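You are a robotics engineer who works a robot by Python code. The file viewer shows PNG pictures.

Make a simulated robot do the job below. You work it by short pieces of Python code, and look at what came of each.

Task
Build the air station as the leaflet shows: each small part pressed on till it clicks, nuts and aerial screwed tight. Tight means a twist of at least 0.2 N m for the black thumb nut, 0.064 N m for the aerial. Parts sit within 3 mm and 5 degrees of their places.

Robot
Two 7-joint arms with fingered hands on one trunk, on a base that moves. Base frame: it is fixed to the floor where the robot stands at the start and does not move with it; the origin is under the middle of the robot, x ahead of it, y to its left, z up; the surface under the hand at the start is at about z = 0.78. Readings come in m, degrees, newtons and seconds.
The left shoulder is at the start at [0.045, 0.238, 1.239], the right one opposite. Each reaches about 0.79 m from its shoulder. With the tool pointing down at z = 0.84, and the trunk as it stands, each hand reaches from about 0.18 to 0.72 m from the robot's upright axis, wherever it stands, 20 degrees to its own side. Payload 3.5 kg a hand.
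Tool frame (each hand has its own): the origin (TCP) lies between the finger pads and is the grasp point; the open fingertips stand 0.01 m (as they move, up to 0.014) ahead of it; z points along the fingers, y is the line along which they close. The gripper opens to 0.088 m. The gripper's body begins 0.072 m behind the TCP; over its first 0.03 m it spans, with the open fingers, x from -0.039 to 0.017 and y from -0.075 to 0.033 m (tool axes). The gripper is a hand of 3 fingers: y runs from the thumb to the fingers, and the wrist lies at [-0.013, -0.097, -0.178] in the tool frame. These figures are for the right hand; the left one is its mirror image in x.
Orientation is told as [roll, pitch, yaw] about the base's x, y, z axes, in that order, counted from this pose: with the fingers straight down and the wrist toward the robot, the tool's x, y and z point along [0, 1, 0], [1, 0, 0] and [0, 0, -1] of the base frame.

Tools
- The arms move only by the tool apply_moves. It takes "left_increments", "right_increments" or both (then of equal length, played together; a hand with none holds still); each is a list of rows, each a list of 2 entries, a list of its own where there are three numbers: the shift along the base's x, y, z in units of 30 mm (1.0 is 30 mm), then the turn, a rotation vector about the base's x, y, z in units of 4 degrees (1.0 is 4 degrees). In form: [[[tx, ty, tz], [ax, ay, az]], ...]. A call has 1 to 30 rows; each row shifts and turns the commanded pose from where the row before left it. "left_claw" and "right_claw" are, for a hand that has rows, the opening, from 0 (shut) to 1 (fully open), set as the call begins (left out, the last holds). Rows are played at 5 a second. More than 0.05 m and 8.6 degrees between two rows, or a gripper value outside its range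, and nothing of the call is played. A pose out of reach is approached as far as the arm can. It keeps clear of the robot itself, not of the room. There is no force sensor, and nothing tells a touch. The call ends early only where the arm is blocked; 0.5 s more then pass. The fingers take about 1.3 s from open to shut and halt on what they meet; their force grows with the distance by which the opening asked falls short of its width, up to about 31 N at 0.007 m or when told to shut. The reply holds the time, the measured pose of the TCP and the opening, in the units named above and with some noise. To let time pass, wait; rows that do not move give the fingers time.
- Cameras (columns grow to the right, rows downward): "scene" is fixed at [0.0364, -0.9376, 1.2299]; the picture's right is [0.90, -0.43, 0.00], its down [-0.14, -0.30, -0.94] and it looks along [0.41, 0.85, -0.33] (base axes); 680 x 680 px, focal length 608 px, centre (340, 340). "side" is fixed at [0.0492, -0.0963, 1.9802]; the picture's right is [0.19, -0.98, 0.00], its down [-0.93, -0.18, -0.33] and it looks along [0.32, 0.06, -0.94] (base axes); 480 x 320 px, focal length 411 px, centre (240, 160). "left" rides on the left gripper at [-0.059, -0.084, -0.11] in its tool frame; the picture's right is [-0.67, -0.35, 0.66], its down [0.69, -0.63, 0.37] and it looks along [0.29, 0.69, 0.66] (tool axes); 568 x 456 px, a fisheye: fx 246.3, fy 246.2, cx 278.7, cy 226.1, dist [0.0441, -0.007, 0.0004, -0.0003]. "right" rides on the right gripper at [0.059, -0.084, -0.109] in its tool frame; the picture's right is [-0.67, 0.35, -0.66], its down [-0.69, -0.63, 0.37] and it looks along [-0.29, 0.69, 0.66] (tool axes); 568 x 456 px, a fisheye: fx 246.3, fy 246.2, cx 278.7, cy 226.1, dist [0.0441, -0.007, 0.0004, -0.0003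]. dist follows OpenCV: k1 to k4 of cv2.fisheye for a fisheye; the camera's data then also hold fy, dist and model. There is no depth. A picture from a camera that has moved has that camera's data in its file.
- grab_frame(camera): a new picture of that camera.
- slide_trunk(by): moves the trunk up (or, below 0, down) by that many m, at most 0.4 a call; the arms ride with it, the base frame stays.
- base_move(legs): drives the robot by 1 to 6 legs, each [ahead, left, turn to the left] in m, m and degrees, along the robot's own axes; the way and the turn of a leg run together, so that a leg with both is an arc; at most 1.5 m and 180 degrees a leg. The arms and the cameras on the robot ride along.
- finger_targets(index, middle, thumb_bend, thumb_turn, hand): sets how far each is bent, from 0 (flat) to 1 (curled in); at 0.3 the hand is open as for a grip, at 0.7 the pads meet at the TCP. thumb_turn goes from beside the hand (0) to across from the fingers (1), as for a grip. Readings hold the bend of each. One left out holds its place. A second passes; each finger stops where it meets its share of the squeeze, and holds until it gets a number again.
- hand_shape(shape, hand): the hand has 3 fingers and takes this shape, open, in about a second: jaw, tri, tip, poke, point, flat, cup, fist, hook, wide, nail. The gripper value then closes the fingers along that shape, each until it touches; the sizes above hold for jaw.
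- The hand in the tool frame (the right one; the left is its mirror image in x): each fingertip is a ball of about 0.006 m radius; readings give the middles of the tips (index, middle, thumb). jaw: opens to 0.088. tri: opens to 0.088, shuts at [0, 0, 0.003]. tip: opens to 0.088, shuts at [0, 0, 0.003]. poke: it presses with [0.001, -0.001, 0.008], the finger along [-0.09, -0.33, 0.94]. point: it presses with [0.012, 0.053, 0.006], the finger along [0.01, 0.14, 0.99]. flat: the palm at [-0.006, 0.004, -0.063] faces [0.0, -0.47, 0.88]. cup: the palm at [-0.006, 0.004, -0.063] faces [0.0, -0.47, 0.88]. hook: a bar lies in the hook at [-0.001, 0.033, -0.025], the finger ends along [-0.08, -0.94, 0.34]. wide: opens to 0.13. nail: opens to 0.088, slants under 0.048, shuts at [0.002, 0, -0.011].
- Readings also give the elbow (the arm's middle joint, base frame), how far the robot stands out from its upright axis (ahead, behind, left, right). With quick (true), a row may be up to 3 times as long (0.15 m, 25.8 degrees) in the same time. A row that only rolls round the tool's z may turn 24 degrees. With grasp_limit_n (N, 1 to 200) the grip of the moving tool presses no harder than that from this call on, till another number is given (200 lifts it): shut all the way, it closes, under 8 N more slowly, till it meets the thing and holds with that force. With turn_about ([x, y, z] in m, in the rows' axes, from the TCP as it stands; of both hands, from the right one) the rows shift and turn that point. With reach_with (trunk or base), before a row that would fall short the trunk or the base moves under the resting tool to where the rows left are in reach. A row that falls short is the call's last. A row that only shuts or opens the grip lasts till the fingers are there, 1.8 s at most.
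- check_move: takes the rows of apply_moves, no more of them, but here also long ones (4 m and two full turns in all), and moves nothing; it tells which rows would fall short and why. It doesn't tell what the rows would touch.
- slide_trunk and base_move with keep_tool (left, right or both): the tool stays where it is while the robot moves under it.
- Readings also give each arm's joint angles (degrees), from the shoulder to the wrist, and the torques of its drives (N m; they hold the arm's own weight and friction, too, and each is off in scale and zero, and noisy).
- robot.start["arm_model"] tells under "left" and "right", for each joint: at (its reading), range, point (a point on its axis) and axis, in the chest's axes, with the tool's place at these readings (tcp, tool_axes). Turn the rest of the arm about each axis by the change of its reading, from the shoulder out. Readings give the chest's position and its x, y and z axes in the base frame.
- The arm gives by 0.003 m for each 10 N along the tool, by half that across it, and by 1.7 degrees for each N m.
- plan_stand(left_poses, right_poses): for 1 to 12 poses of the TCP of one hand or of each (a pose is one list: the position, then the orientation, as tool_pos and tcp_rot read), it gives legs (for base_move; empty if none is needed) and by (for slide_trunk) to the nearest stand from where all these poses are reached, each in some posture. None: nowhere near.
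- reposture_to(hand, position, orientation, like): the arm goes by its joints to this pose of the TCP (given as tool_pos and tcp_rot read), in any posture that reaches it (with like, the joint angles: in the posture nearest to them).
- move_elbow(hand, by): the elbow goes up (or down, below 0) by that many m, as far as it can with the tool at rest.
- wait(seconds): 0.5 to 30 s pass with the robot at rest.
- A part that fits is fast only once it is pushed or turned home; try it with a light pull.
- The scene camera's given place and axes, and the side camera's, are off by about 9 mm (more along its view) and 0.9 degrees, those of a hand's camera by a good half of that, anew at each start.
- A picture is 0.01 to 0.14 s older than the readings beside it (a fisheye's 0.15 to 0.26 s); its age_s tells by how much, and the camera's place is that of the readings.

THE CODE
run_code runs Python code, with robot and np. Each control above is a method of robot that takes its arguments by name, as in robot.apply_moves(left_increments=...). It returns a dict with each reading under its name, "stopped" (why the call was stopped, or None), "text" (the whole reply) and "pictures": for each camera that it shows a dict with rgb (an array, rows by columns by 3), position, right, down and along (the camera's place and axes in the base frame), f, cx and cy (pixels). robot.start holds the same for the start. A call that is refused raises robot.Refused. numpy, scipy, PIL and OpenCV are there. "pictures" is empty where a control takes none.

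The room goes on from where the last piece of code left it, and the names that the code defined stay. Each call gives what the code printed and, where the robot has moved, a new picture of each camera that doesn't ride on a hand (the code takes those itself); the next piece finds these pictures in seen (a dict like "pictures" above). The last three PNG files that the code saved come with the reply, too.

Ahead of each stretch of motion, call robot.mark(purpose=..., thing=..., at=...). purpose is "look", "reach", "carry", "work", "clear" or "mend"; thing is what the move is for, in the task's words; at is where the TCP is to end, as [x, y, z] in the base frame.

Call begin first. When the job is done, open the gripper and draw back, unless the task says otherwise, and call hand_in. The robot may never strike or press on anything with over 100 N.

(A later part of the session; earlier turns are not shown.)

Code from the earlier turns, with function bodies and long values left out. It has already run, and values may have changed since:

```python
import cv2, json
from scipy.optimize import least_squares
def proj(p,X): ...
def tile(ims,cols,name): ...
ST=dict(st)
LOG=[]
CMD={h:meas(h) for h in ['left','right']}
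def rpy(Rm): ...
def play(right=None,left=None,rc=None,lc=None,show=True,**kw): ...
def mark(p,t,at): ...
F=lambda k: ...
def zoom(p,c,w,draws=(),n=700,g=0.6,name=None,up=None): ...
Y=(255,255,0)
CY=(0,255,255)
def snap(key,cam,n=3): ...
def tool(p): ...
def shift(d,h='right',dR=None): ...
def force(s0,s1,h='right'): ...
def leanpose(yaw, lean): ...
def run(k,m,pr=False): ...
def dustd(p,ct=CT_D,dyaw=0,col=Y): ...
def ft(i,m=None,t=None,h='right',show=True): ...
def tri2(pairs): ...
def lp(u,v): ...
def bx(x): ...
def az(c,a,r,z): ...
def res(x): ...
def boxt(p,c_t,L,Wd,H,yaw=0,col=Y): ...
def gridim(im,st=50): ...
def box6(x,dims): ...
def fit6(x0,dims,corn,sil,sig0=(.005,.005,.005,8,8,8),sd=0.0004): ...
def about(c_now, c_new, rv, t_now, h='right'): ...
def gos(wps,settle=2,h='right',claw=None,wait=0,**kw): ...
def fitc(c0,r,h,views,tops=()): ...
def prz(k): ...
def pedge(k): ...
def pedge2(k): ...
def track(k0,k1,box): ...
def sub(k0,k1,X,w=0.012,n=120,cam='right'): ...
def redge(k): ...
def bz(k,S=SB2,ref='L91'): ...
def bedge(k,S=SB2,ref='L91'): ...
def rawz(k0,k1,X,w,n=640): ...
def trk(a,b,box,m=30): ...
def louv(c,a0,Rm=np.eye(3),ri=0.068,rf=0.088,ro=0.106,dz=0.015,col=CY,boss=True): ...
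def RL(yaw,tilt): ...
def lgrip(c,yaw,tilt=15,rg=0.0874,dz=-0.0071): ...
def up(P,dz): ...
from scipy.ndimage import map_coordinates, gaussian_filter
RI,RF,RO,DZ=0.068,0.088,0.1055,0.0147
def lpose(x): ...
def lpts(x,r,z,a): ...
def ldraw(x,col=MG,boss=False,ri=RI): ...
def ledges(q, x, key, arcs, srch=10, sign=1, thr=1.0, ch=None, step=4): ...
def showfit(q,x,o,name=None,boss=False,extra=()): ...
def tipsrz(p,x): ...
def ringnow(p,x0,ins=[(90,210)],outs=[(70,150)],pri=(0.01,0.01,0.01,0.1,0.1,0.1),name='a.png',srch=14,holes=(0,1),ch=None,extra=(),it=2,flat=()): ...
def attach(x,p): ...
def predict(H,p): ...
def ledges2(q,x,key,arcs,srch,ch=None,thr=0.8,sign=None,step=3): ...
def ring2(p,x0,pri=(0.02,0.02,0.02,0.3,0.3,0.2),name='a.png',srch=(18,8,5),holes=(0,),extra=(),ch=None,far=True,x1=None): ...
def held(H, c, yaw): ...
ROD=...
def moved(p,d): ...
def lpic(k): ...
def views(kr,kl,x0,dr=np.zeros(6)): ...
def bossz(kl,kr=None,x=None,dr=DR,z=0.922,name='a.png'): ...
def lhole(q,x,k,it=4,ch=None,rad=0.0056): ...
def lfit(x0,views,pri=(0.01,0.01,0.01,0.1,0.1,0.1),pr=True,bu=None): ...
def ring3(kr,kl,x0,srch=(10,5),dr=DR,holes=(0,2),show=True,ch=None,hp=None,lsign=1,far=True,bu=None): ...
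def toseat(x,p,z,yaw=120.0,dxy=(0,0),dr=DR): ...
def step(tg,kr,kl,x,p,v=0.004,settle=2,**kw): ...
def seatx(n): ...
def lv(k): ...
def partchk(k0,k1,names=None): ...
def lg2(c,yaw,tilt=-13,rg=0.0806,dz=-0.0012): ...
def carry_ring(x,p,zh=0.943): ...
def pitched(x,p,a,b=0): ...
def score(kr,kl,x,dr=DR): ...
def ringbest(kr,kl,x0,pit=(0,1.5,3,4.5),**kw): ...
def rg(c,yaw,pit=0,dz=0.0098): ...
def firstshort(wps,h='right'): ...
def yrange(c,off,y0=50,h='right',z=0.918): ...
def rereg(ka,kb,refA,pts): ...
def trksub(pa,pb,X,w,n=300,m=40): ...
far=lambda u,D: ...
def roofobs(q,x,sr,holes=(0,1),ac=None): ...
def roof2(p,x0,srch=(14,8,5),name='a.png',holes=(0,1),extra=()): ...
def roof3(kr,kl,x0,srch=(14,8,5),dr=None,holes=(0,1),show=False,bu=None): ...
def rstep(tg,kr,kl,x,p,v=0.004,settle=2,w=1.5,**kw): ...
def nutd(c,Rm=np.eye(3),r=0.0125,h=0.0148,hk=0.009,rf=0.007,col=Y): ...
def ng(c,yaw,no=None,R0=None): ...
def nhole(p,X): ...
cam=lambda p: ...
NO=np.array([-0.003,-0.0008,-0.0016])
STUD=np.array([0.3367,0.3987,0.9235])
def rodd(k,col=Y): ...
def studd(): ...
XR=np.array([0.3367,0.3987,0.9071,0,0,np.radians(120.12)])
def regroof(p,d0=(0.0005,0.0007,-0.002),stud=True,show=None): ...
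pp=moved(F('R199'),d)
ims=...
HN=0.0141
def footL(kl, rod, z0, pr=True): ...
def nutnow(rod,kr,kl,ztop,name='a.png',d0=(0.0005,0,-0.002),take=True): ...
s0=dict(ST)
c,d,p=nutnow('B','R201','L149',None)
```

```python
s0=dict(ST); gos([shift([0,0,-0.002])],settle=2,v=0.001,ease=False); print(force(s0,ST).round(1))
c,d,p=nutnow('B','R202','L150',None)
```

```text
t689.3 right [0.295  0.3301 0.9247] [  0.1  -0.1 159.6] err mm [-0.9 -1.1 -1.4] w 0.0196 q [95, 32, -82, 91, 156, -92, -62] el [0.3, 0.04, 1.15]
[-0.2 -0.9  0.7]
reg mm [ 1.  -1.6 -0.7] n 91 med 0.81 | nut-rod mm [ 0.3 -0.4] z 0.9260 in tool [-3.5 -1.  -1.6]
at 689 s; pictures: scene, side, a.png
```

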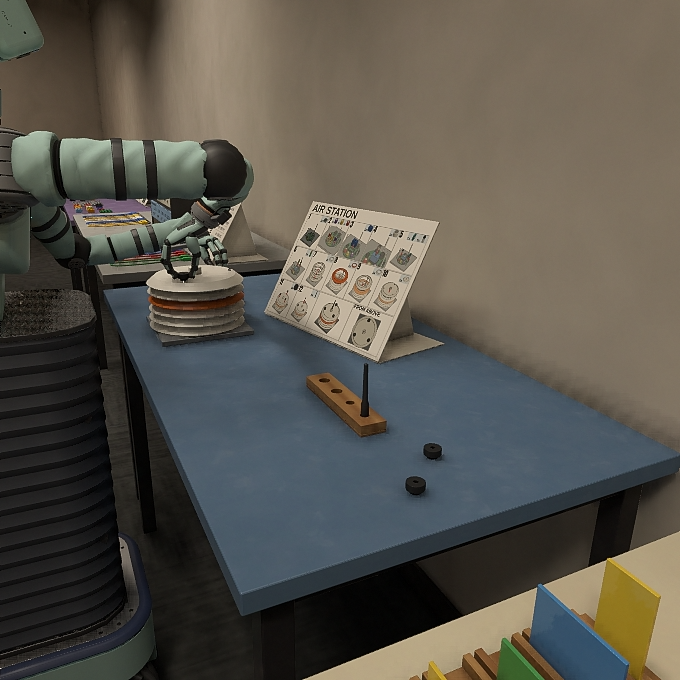

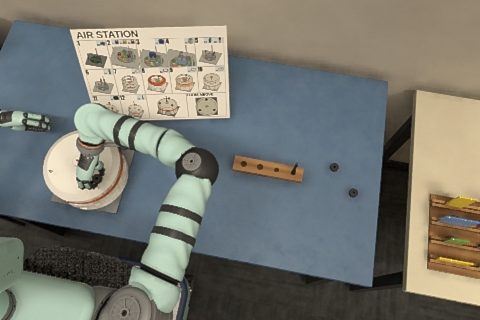

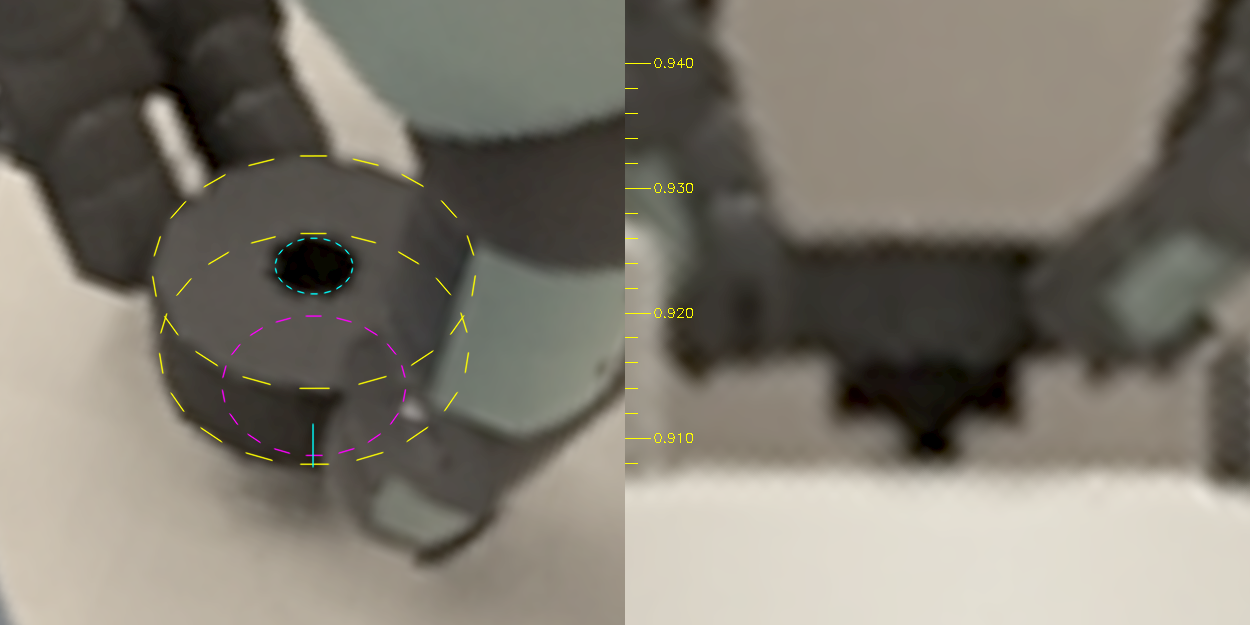

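```python
s0=dict(ST); gos([shift([0,0,-0.002])],settle=2,v=0.001,ease=False); print(force(s0,ST).round(1))
c,d,p=nutnow('B','R203','L151',None)
```

```text
t690.2 right [0.295  0.3302 0.9238] [  0.   -0.1 159.6] err mm [-0.9 -1.  -0.3] w 0.0199 q [94, 32, -82, 91, 155, -92, -62] el [0.3, 0.04, 1.15]
[-1.1  0.5  2.5]
reg mm [ 1.  -1.2 -1.5] n 88 med 0.58 | nut-rod mm [-0.4  0.5] z 0.9246 in tool [-3.9  0.1 -1.6]
at 690 s; pictures: scene, side, a.png
```

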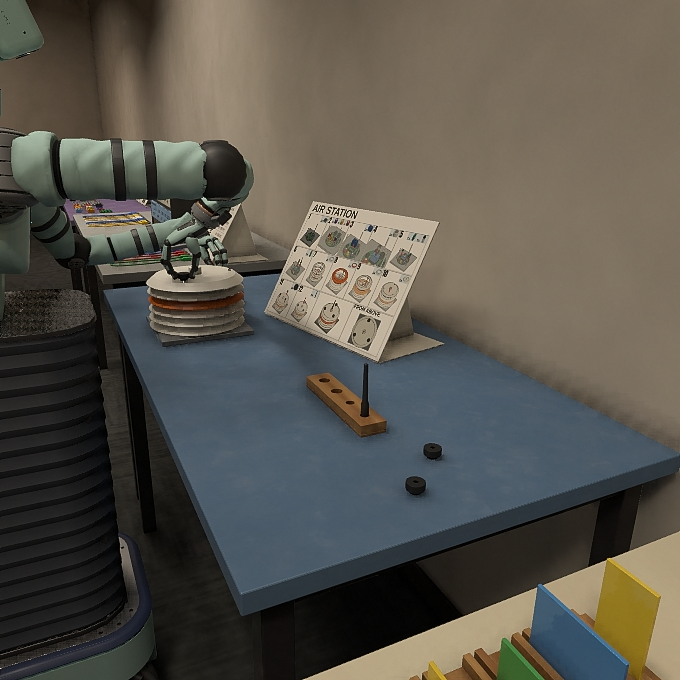

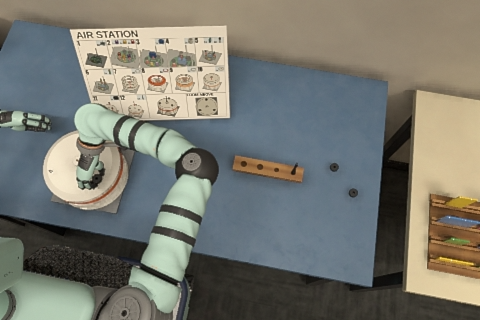

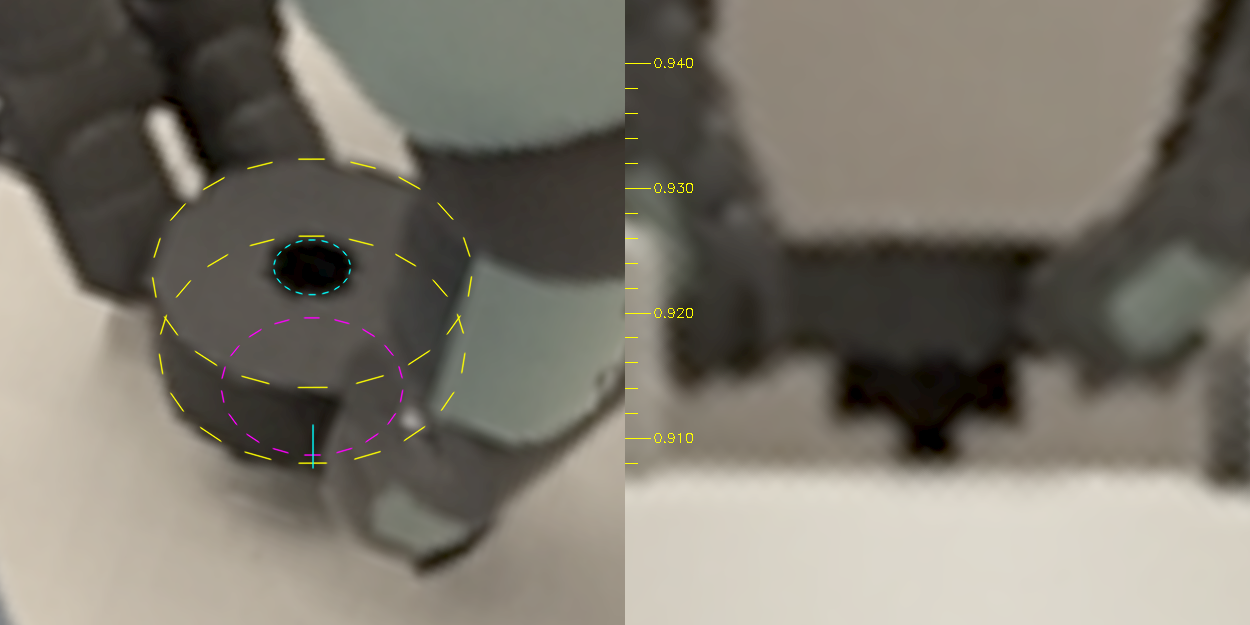

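```python
NT=np.array([-0.0023,-0.0010,-0.0016])
def axis_of(P,no=None): return P[0]+P[1]@(NT if no is None else no)
def arc(c,y0,y1,dz=0.0,rate=8.0,no=None,dxy=(0,0)):
    # rows that turn the hand about the upright through c; eased at both ends
    n=max(2,int(np.ceil(abs(y1-y0)/rate+1.2))); w=np.ones(n); w[0]=0.5; w[-1]=0.4
    if n>4: w[1]=0.9; w[-2]=0.85
    f=np.cumsum(w)/w.sum(); 
    return [ng(np.array(c)+np.r_[dxy,dz]*u,y0+(y1-y0)*u,NT if no is None else no) for u in f]
cB=axis_of(CMD['right']); print(cB,rpy(CMD['right'][1]))
mark('work','thumb nut',CMD['right'][0])
s=arc(cB,160,80,-0.0003,rate=7.5); t0=ST['time']; s0=dict(ST); play(right=s+[s[-1]]); print(len(s),ST['time']-t0,force(s0,ST).round(1))
c,d,p=nutnow('B','R204','L152',0.9252)
```

```text
[0.2976 0.333  0.9257] [  0.   0. 160.]
t693.1 right [0.2948 0.334  0.9233] [ 0.4 -0.2 79.9] err mm [-0.8 -0.4 -0.5] w 0.0211 q [109, 48, -103, 123, 82, -30, 35] el [0.28, -0.02, 1.24]
12 2.8999999999999773 [1.4 0.3 1.6]
reg mm [ 0.7 -1.1 -1.9] n 88 med 0.62 | nut-rod mm [0.5 0. ] z 0.9252 in tool [-2.7  0.1 -3.4]
at 693 s; pictures: scene, side, a.png
```

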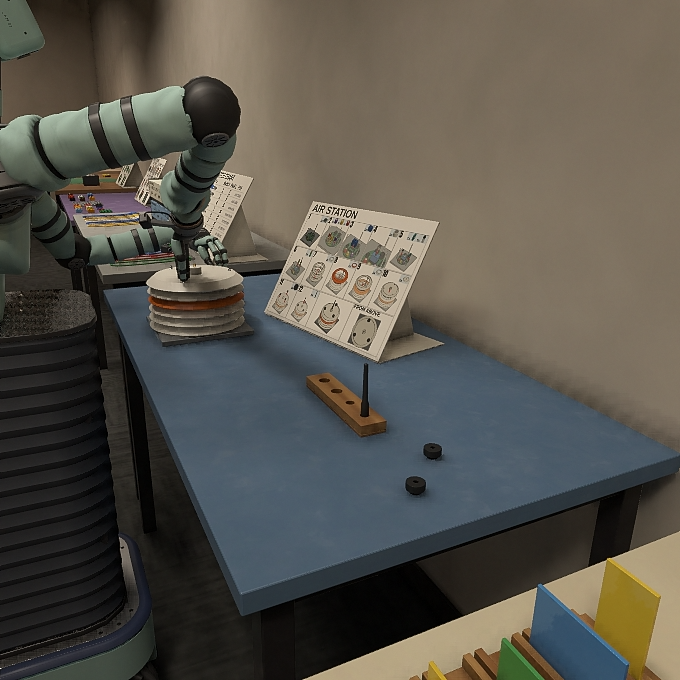

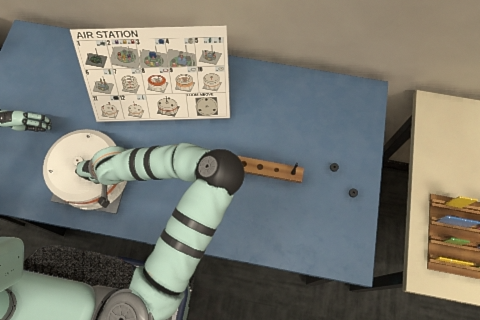

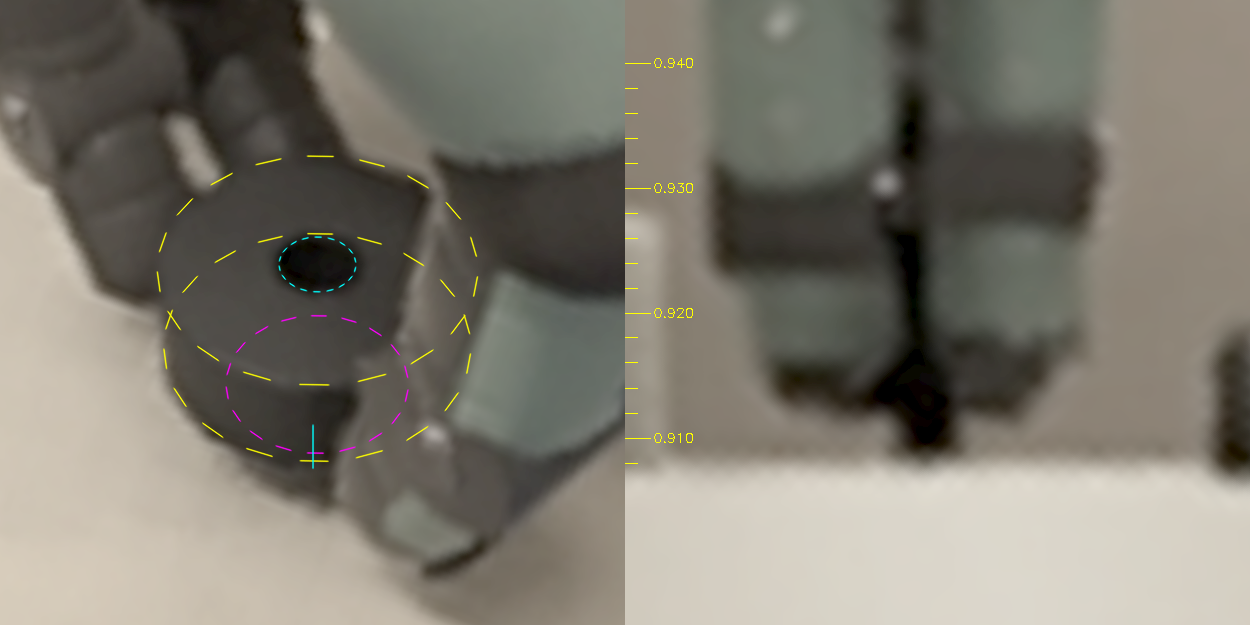

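```python
cB=axis_of(CMD['right']); s=arc(cB,80,5,0.0,rate=7.5); print(firstshort(s)); t0=ST['time']; s0=dict(ST); play(right=s+[s[-1]]); print(len(s),ST['time']-t0,force(s0,ST).round(1))
c,d,p=nutnow('B','R205','L153',0.9248)
```

```text
(None, '')
t695.7 right [0.2979 0.335  0.9229] [ 0.3 -0.2  4.9] err mm [-0.5 -0.4 -0.9] w 0.0187 q [114, 30, -99, 128, 85, -96, 154] el [0.29, 0.08, 1.24]
12 2.6000000000000227 [-3.7 -0.4  1.8]
reg mm [-1.1  0.3 -1.1] n 98 med 0.87 | nut-rod mm [-0.6  0.2] z 0.9248 in tool [-2.9  0.1 -2.3]
at 696 s; pictures: scene, side, a.png
```

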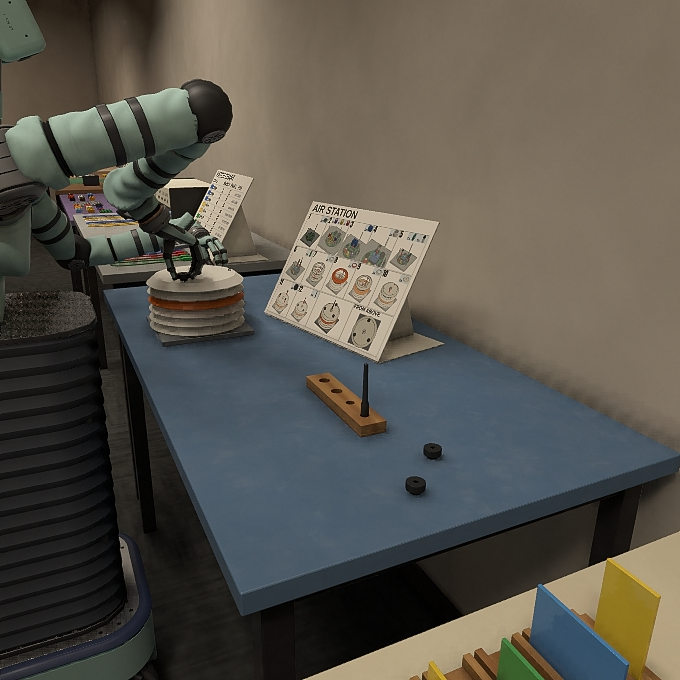

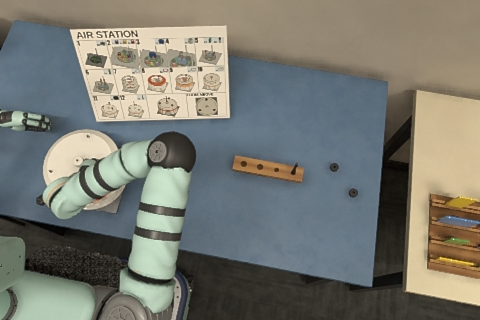

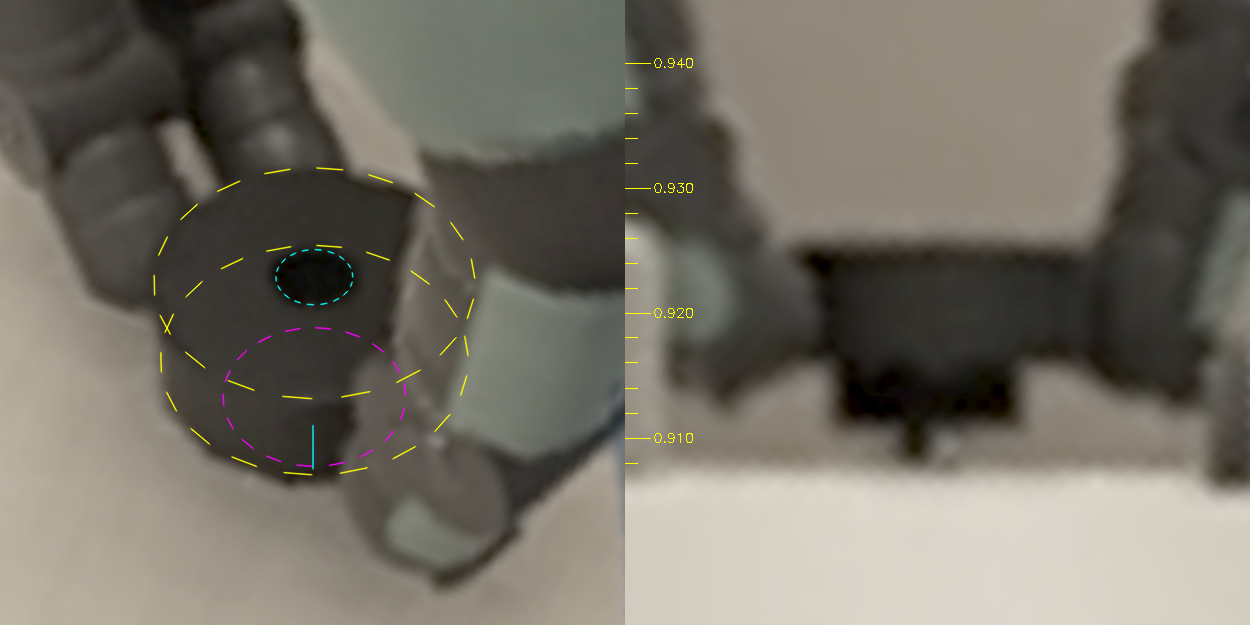

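```python
def edgez(kl,X,z0,z1,half,sign):
    # height of the horizontal edge between z0 and z1 on the upright through X (sign +1: brighter above)
    p=lpic(kl); v=(X-p['position'])*[1,1,0]; v/=np.linalg.norm(v); s=np.array([-v[1],v[0],0]); zs=np.arange(z0,z1,0.00005)
    g=p['rgb'].astype(float).mean(2); g=(g/255)**1.0
    P=np.array([X[0],X[1],0])+zs[:,None,None]*np.array([0,0,1.])+np.array(half)[None,:,None]*s; U=proj(p,P); v_=map_coordinates(g,[U[...,1],U[...,0]],order=3).mean(1)
    d=np.gradient(v_)*sign; j=d.argmax(); w=(d-0.4*d[j]).clip(0)*(abs(zs-zs[j])<0.0015); return float((w*zs).sum()/w.sum())
def nutz(kl,rod,pr=True):
    X=ROD[rod]; top=edgez(kl,X,0.918,0.929,np.linspace(-0.007,0.007,15),1); ref=edgez(kl,np.r_[STUD[:2],0],0.920,0.927,np.r_[np.linspace(-0.011,-0.005,6),np.linspace(0.005,0.011,6)],-1)
    roof=edgez(kl,X+[0.045,0,0] if rod=='B' else X+[-0.03 if rod=='C' else -0.022,0,0],0.904,0.911,np.linspace(-0.004,0.004,9),-1) if rod!='B' else edgez(kl,np.array([0.375,0.40,0]),0.904,0.911,np.linspace(-0.01,0.01,15),-1)
    roof=edgez(kl,np.array([0.375,0.40,0]),0.904,0.911,np.linspace(-0.01,0.01,15),-1)
    if pr: print(kl,'top %.2f roofline %.2f diff %.2f'%(top*1000,roof*1000,(top-roof)*1000))
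    return top-roof
for k in ('L149','L150','L151','L153'): nutz(k,'B')
for i in range(3): snap('Lt','left'); nutz('Lt','B')
```

```text
L149 top 927.93 roofline 907.75 diff 20.18
L150 top 926.23 roofline 907.66 diff 18.57
L151 top 926.23 roofline 907.68 diff 18.56
L153 top 925.83 roofline 907.67 diff 18.16
Lt top 925.83 roofline 907.67 diff 18.15
Lt top 925.84 roofline 907.68 diff 18.17
Lt top 925.85 roofline 907.67 diff 18.17
at 696 s; pictures: none, as the robot has not moved
```

```python
cB=axis_of(CMD['right']); cB[2]=0.9262
s=arc(cB,5,170,0.0,rate=12); print(firstshort(s+arc(cB,170,-5,0,rate=25)))
t0=ST['time']
try:
    play(right=[ng(cB,5,NT)]*2+s+[s[-1]],rc=0.42,grasp_limit_n=200); print(len(s),ST['time']-t0)
    c,d,p=nutnow('B','R206','L154',0.925); nutz('L154','B')
except robot.Refused as e: print(e)
```

```text
(None, '')
t701.0 right [0.2958 0.3313 0.9246] [  0.1  -0.3 169.9] err mm [-0.5  0.4  0. ] w 0.0332 q [97, 29, -84, 88, 160, -99, -68] el [0.3, 0.06, 1.16]
15 5.2999999999999545
reg mm [ 1.5 -2.5 -0.8] n 83 med 0.56 | nut-rod mm [ 0.2 -0. ] z 0.9250 in tool [-3.8 -0.2 -1.9]
L154 top 925.88 roofline 907.72 diff 18.16
at 701 s; pictures: scene, side, a.png
```

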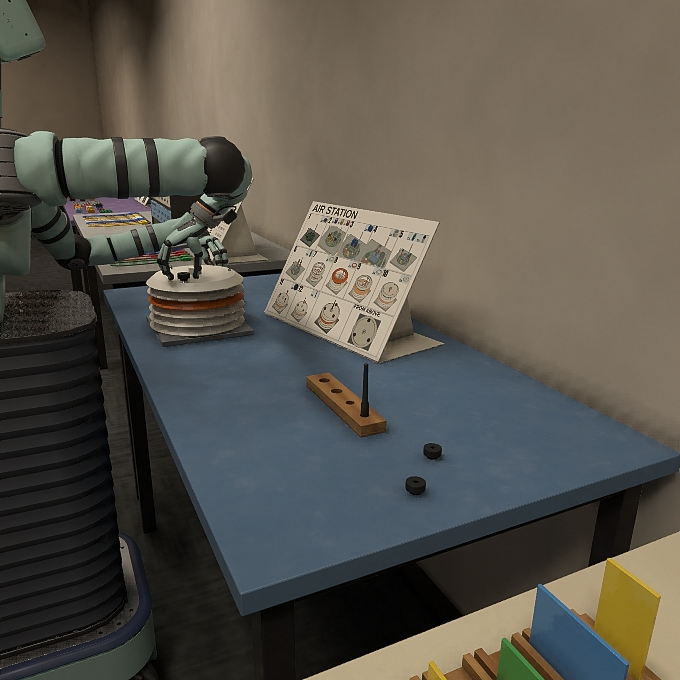

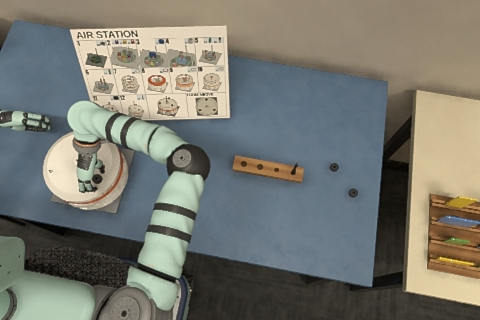

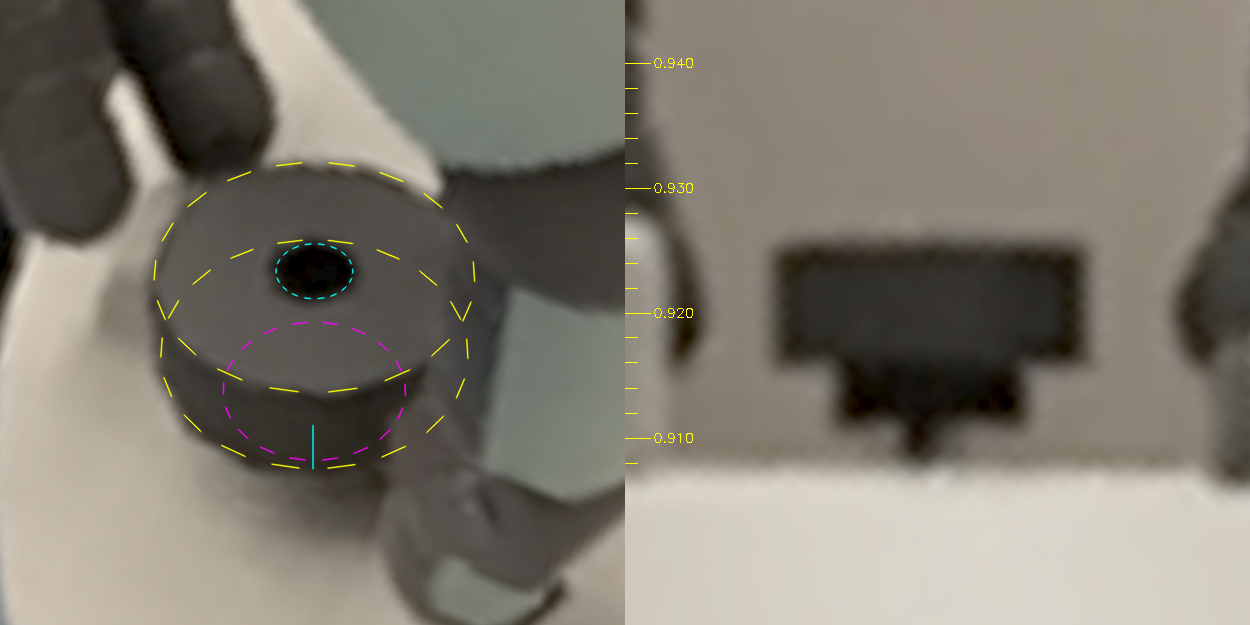

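```python
def turn(c,y0,y1,F_=5,rate=10,dz=-0.0004):
    t0=ST['time']; s=arc(c,y0,y1,dz,rate=rate); play(right=[CMD['right']]+s,rc=0.0,grasp_limit_n=F_); print('  turn s %.1f'%(ST['time']-t0)); return np.array(c)+[0,0,dz]
def back(c,y1,y0,rate=13,op=0.42):
    t0=ST['time']; s=[ng(c,y1+1.0*np.sign(y0-y1),NT)]+arc(c,y1+1.0*np.sign(y0-y1),y0,0,rate=rate); play(right=s,rc=op,grasp_limit_n=200); print('  back s %.1f'%(ST['time']-t0))
cB=turn(cB,170,-5); c,d,p=nutnow('B','R207','L155',0.9246); nutz('L155','B')
```

```text
t705.9 right [0.2982 0.3344 0.9236] [ 0.  -0.5 -5. ] err mm [-0.6 -0.8 -0.6] w 0.0193 q [119, 26, -102, 126, 92, -96, 165] el [0.29, 0.1, 1.26]
  turn s 4.9
reg mm [-1.4  1.  -1.5] n 87 med 0.68 | nut-rod mm [-1.4  0.4] z 0.9246 in tool [-2.8 -0.8 -1.9]
L155 top 925.34 roofline 907.67 diff 17.67
at 706 s; pictures: scene, side, a.png
```

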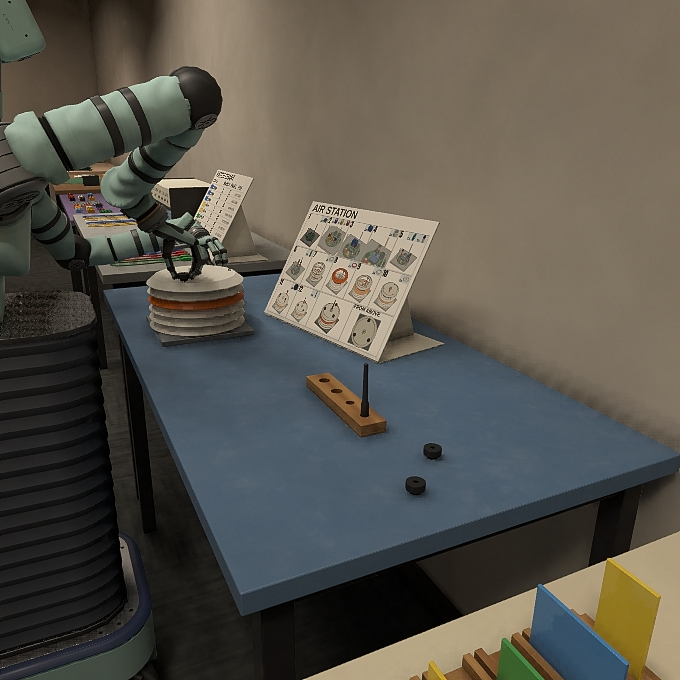

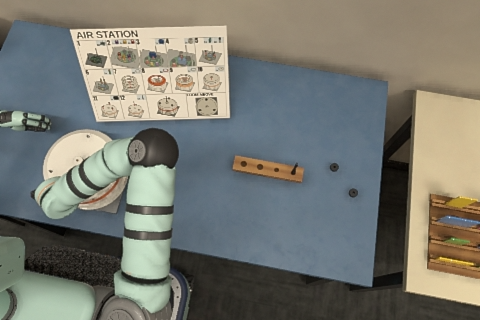

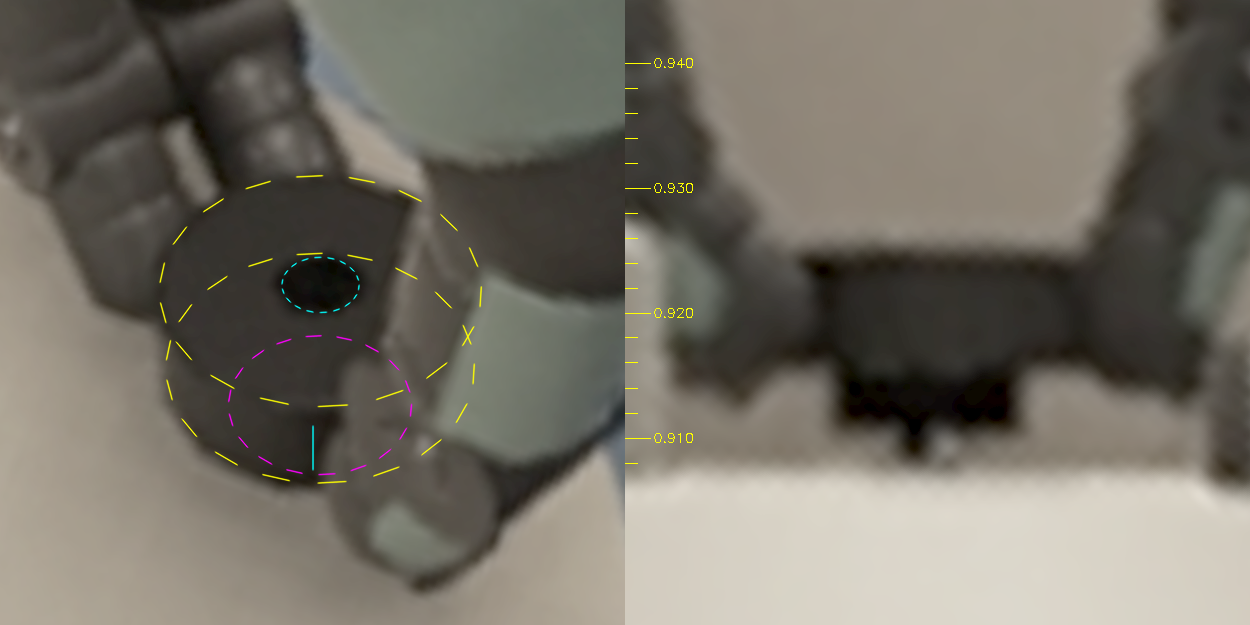

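```python
def cycles(rod,c,y0,y1,n,h0,F_=5,stop=0.0150):
    h=h0
    for i in range(n):
        back(c,y1,y0)
        if ST.get('stopped'): break
        c=turn(c,y0,y1,F_,dz=-0.00049*abs(y1-y0)/175); snap('Lt','left'); h2=nutz('Lt',rod); adv=h-h2; h=h2
        if ST.get('stopped') or adv<0.00030 or h<stop or ST['right_elbow'][2]>1.31: print('stop: adv %.2f'%(adv*1000)); break
    return c,h
cB,hB=cycles('B',cB,170,-5,3,0.01767); c,d,p=nutnow('B','R208','L156',0.907+hB)
```

```text
t709.6 right [0.2956 0.3306 0.9245] [  0.1  -0.6 170. ] err mm [-0.7 -0.3  0.3] w 0.0344 q [98, 30, -86, 88, 161, -98, -70] el [0.3, 0.06, 1.17]
  back s 3.7
t714.7 right [0.2976 0.3367 0.924 ] [ 0.1 -0.4 -5.6] err mm [-1.2  1.5  0.3] w 0.0201 q [119, 26, -101, 126, 93, -98, 166] el [0.29, 0.1, 1.26]
  turn s 5.1
Lt top 925.49 roofline 908.28 diff 17.21
t718.3 right [0.2944 0.3302 0.9235] [  0.2  -0.5 170. ] err mm [-1.9 -0.7 -0.2] w 0.0337 q [97, 29, -84, 88, 160, -99, -68] el [0.3, 0.06, 1.16]
  back s 3.6
t723.4 right [0.2964 0.3346 0.9236] [ 0.3 -0.2 -5.2] err mm [-2.4 -0.6  0.4] w 0.0162 q [120, 26, -103, 126, 92, -96, 165] el [0.28, 0.11, 1.26]
  turn s 5.1
Lt top 924.48 roofline 907.79 diff 16.68
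t726.8 right [0.2949 0.3306 0.9246] [ -0.2  -0.3 169.6] err mm [-1.4 -0.3  1.4] w 0.0368 q [97, 30, -85, 88, 160, -98, -69] el [0.3, 0.06, 1.16]
  back s 3.4
t731.9 right [0.297  0.3341 0.9238] [ 0.  -0.5 -5.6] err mm [-1.8 -1.1  1.1] w 0.0193 q [118, 26, -102, 125, 92, -98, 166] el [0.28, 0.1, 1.26]
  turn s 5.1
Lt top 923.09 roofline 906.93 diff 16.16
reg mm [1.4 0.7 0.2] n 93 med 0.82 | nut-rod mm [ 0.6 -0.6] z 0.9232 in tool [-3.2  0.2  1.2]
at 732 s; pictures: scene, side, a.png
```

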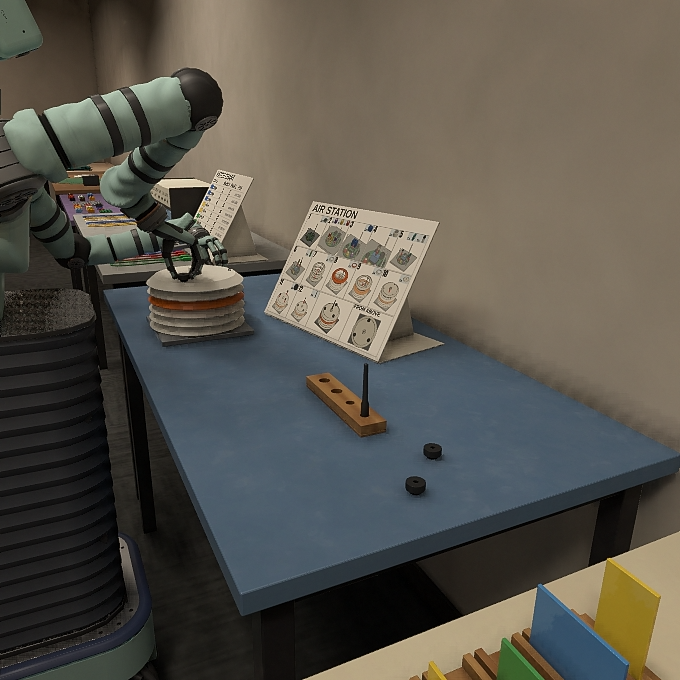

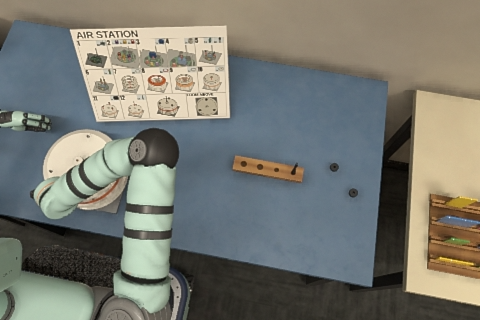

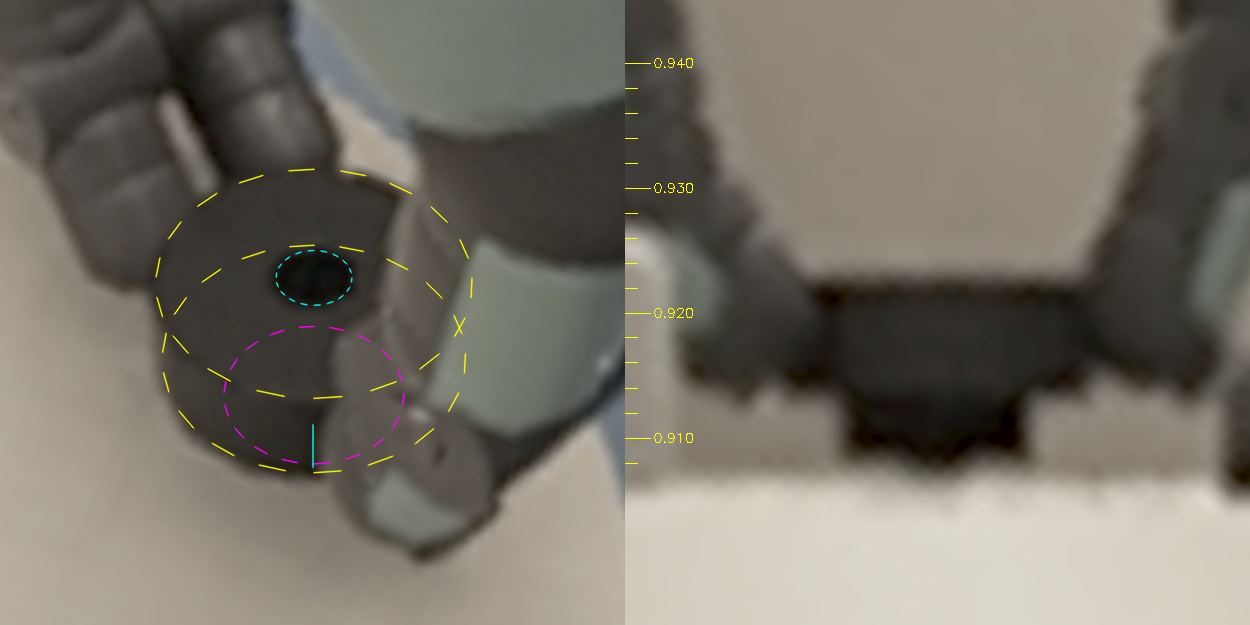

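```python
def intool(rod,h,key='Rt',show=None):
    snap(key,'right'); p=F(key); d=regroof(p,(0.0005,0,-0.001)); pp=moved(p,d); t,Rm=tool(p)
    c=nhole(pp,ROD[rod]+[0,0,0.9074+h]); v=Rm.T@(c-t-d[:3]); print('nut-rod',((c-ROD[rod])[:2]*1000).round(1),'in tool',(v*1000).round(1)); return v,Rm
NW=np.array([-0.0033,-0.0005,-0.0017])
def back(c,y1,y0,rate=13,op=0.42,dc=(0,0,0)):
    sg=np.sign(y0-y1); s=[ng(c,y1+1.0*sg,NT)]+arc(c,y1+1.0*sg,y0,dc[2],rate=rate,dxy=dc[:2]); play(right=s,rc=op,grasp_limit_n=200,show=False); return np.array(c)+dc
def turn(c,y0,y1,F_=5,rate=10,dz=-0.0004,dc=(0,0,0)):
    s=arc(c,y0,y1,dz+dc[2],rate=rate,dxy=dc[:2]); play(right=[CMD['right']]+s,rc=0.0,grasp_limit_n=F_); return np.array(c)+[0,0,dz]+dc
def cycles(rod,c,y0,y1,n,h0,F_=5,stop=0.0150,dc=(0,0,0)):
    h=h0; dc=np.array(dc,float)
    for i in range(n):
        c=back(c,y1,y0,dc=dc)
        if ST.get('stopped'): break
        v,Rm=intool(rod,h); e=Rm@(v-NW)
        if np.abs(e).max()>0.0035: print('off',e); break
        c=turn(c,y0,y1,F_,dz=-0.001*abs(y1-y0)/360); snap('Lt','left'); h2=nutz('Lt',rod); adv=h-h2; h=h2
        v2,Rm2=intool(rod,h); dc=0.5*np.array([e[0],e[1],0.5*(e[2]+(Rm2@(v2-NW))[2])])
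        if ST.get('stopped') or adv<0.00030 or h<stop or ST['right_elbow'][2]>1.31: print('stop: adv %.2f'%(adv*1000)); break
    return c,h,dc
cB,hB,dc=cycles('B',cB,170,-5,3,hB,dc=(0,0,-0.002)); c,d,p=nutnow('B','R209','L157',0.9074+hB)
```

```text
reg mm [ 1.3 -2.  -1.5] n 78 med 0.34 | nut-rod [ 0.2 -0.3] in tool [-4.7 -1.6 -2.5]
t740.7 right [0.2983 0.3374 0.923 ] [ 0.3 -0.4 -5.3] err mm [-0.5  2.2  2.8] w 0.0174 q [119, 26, -103, 126, 92, -96, 166] el [0.29, 0.11, 1.26]
Lt top 923.74 roofline 908.00 diff 15.73
reg mm [-1.9  0.6 -1.1] n 87 med 0.80 | nut-rod [-2.2  0.9] in tool [-4.2 -0.7 -1.3]
reg mm [ 1.4 -1.7 -1.7] n 81 med 0.59 | nut-rod [ 0.2 -0.1] in tool [-3.4 -1.1 -1.8]
t749.6 right [0.2974 0.3349 0.9221] [ 0.2 -0.3 -5.6] err mm [-2.1 -0.9  2.2] w 0.0187 q [117, 26, -102, 125, 92, -98, 166] el [0.29, 0.1, 1.26]
Lt top 923.08 roofline 907.80 diff 15.28
reg mm [ 0.5  0.1 -0.9] n 93 med 0.71 | nut-rod [ 0.1 -0.4] in tool [-2.8 -0.  -0.9]
reg mm [ 5.3 -3.5 -1.3] n 81 med 0.65 | nut-rod [ 3.4 -2.1] in tool [-3.  -0.1 -1.1]
t758.3 right [0.2981 0.334  0.9234] [ 0.3 -0.4 -5.4] err mm [-1.7 -1.8  4.2] w 0.017 q [120, 26, -103, 126, 92, -96, 166] el [0.29, 0.11, 1.26]
Lt top 922.56 roofline 907.75 diff 14.81
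reg mm [-2.3  2.  -1.9] n 94 med 0.80 | nut-rod [-3.   1.3] in tool [-3.  -1.1 -0.6]
stop: adv 0.47
reg mm [-2.4  2.  -1.9] n 94 med 0.82 | nut-rod mm [-3.   1.3] z 0.9222 in tool [-3.  -1.1 -0.7]
at 758 s; pictures: scene, side, a.png
```

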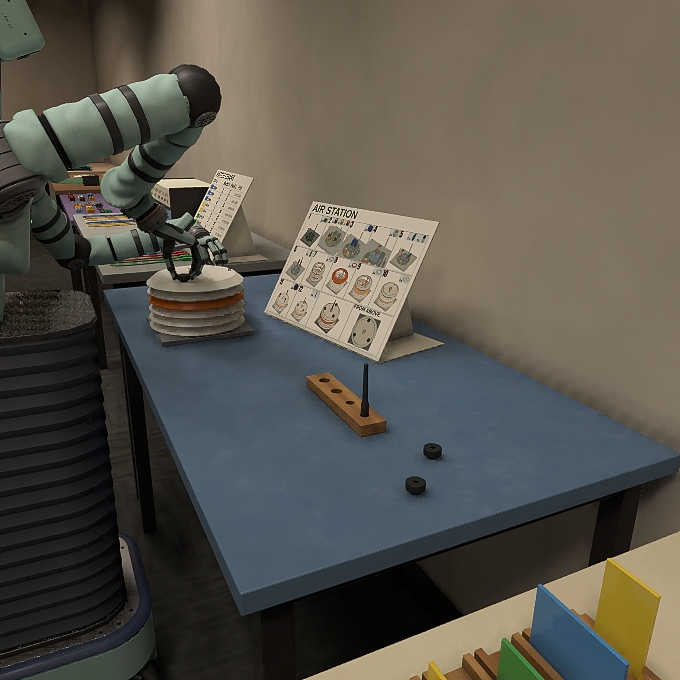

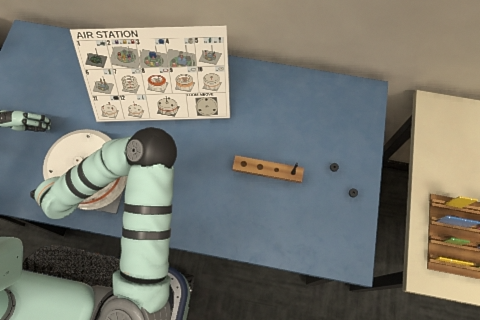

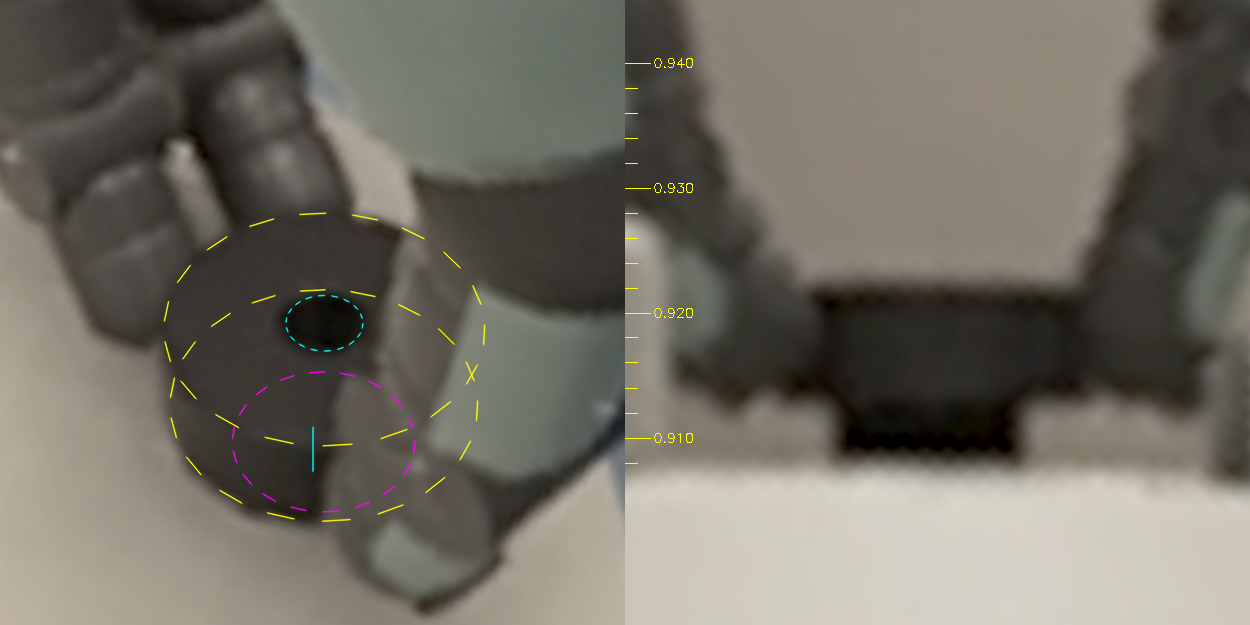

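```python
print(cB,CMD['right'][0],ST['right_tool_pos'],ST['chest position'],ST['robot x, y, heading'])
snap('R210','right'); p=F('R210'); print(tool(p)[0]); d=regroof(p,show='a.png')
for s_ in LOG[-16:]: print(s_['time'],s_['right_tool_pos'],s_['right_tcp_rot'],np.round(s_['right_joint torques'],2),s_['chest position'])
```

```text
[0.2986 0.3336 0.9208] [0.2998 0.3358 0.9192] [0.2981, 0.334, 0.9234] [-0.0567, 0.3181, 1.1416] [-0.0779, 0.3159, -0.3]
[0.298  0.3346 0.9235]
reg mm [-2.3  2.  -1.9] n 94 med 0.81 | def force(s0,s1,h='right'):
    c=chest(s1); p,Rc,pts,axs=fk(h,s1[h+'_joint angles']); J=np.cross(axs,p-pts)@c[1].T
    dt=np.array(s1[h+'_joint torques'])-np.array(s0[h+'_joint torques'])
    return -np.linalg.lstsq(J,dt,rcond=None)[0]

693.1 [0.2948, 0.334, 0.9233] [0.4, -0.2, 79.9] [10.3   2.58  3.72  0.7   0.02  0.16  0.02] [-0.0577, 0.3159, 1.143]
695.7 [0.2979, 0.335, 0.9229] [0.3, -0.2, 4.9] [10.49  3.05  3.02 -0.51 -0.37 -0.51 -0.03] [-0.057, 0.3164, 1.1402]
701.0 [0.2958, 0.3313, 0.9246] [0.1, -0.3, 169.9] [12.94  2.59  4.13  0.25  0.25  0.09  0.01] [-0.0563, 0.3154, 1.1409]
705.9 [0.2982, 0.3344, 0.9236] [0.0, -0.5, -5.0] [11.49  2.83  4.03 -0.66 -0.36 -0.26  0.05] [-0.0573, 0.3163, 1.1396]
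709.6 [0.2956, 0.3306, 0.9245] [0.1, -0.6, 170.0] [13.36  3.08  4.51 -0.04  0.2   0.15 -0.03] [-0.0575, 0.3157, 1.1411]
714.7 [0.2976, 0.3367, 0.924] [0.1, -0.4, -5.6] [10.2   3.18  2.54  0.29  0.43 -0.51 -0.07] [-0.0556, 0.3181, 1.1383]
718.3 [0.2944, 0.3302, 0.9235] [0.2, -0.5, 170.0] [13.25  3.11  3.85  0.17  0.14  0.22  0.03] [-0.0571, 0.3156, 1.14]
723.4 [0.2964, 0.3346, 0.9236] [0.3, -0.2, -5.2] [10.68  3.62  3.01 -0.08 -0.04 -0.59 -0.04] [-0.0583, 0.3167, 1.1405]
726.8 [0.2949, 0.3306, 0.9246] [-0.2, -0.3, 169.6] [13.25  3.2   4.33  0.38  0.21  0.3  -0.02] [-0.0575, 0.3151, 1.143]
731.9 [0.297, 0.3341, 0.9238] [0.0, -0.5, -5.6] [10.41  3.49  2.78  0.55  0.32 -0.39 -0.12] [-0.059, 0.3167, 1.1446]
735.8 [0.2939, 0.3303, 0.9226] [-0.1, -0.6, 169.7] [13.32  2.36  4.33  0.23  0.28  0.24  0.03] [-0.0586, 0.3156, 1.1435]
740.7 [0.2983, 0.3374, 0.923] [0.3, -0.4, -5.3] [ 9.63  3.11  2.13  1.45  0.83 -0.28 -0.23] [-0.0566, 0.3174, 1.1418]
744.5 [0.2948, 0.3309, 0.9229] [0.0, -0.3, 169.4] [13.75  2.29  4.68  0.58  0.17  0.24 -0.03] [-0.0574, 0.3144, 1.1418]
749.6 [0.2974, 0.3349, 0.9221] [0.2, -0.3, -5.6] [10.3   2.72  3.21  0.34  0.16  0.23  0.03] [-0.0589, 0.315, 1.1445]
753.1 [0.2946, 0.3308, 0.9228] [-0.1, -0.3, 169.4] [13.82  2.56  4.19 -0.02  0.25  0.21 -0.02] [-0.0567, 0.315, 1.141]
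758.3 [0.2981, 0.334, 0.9234] [0.3, -0.4, -5.4] [10.5   3.91  1.82 -0.15  0.31 -1.   -0.14] [-0.0567, 0.3181, 1.1416]
at 758 s; pictures: a.png
```

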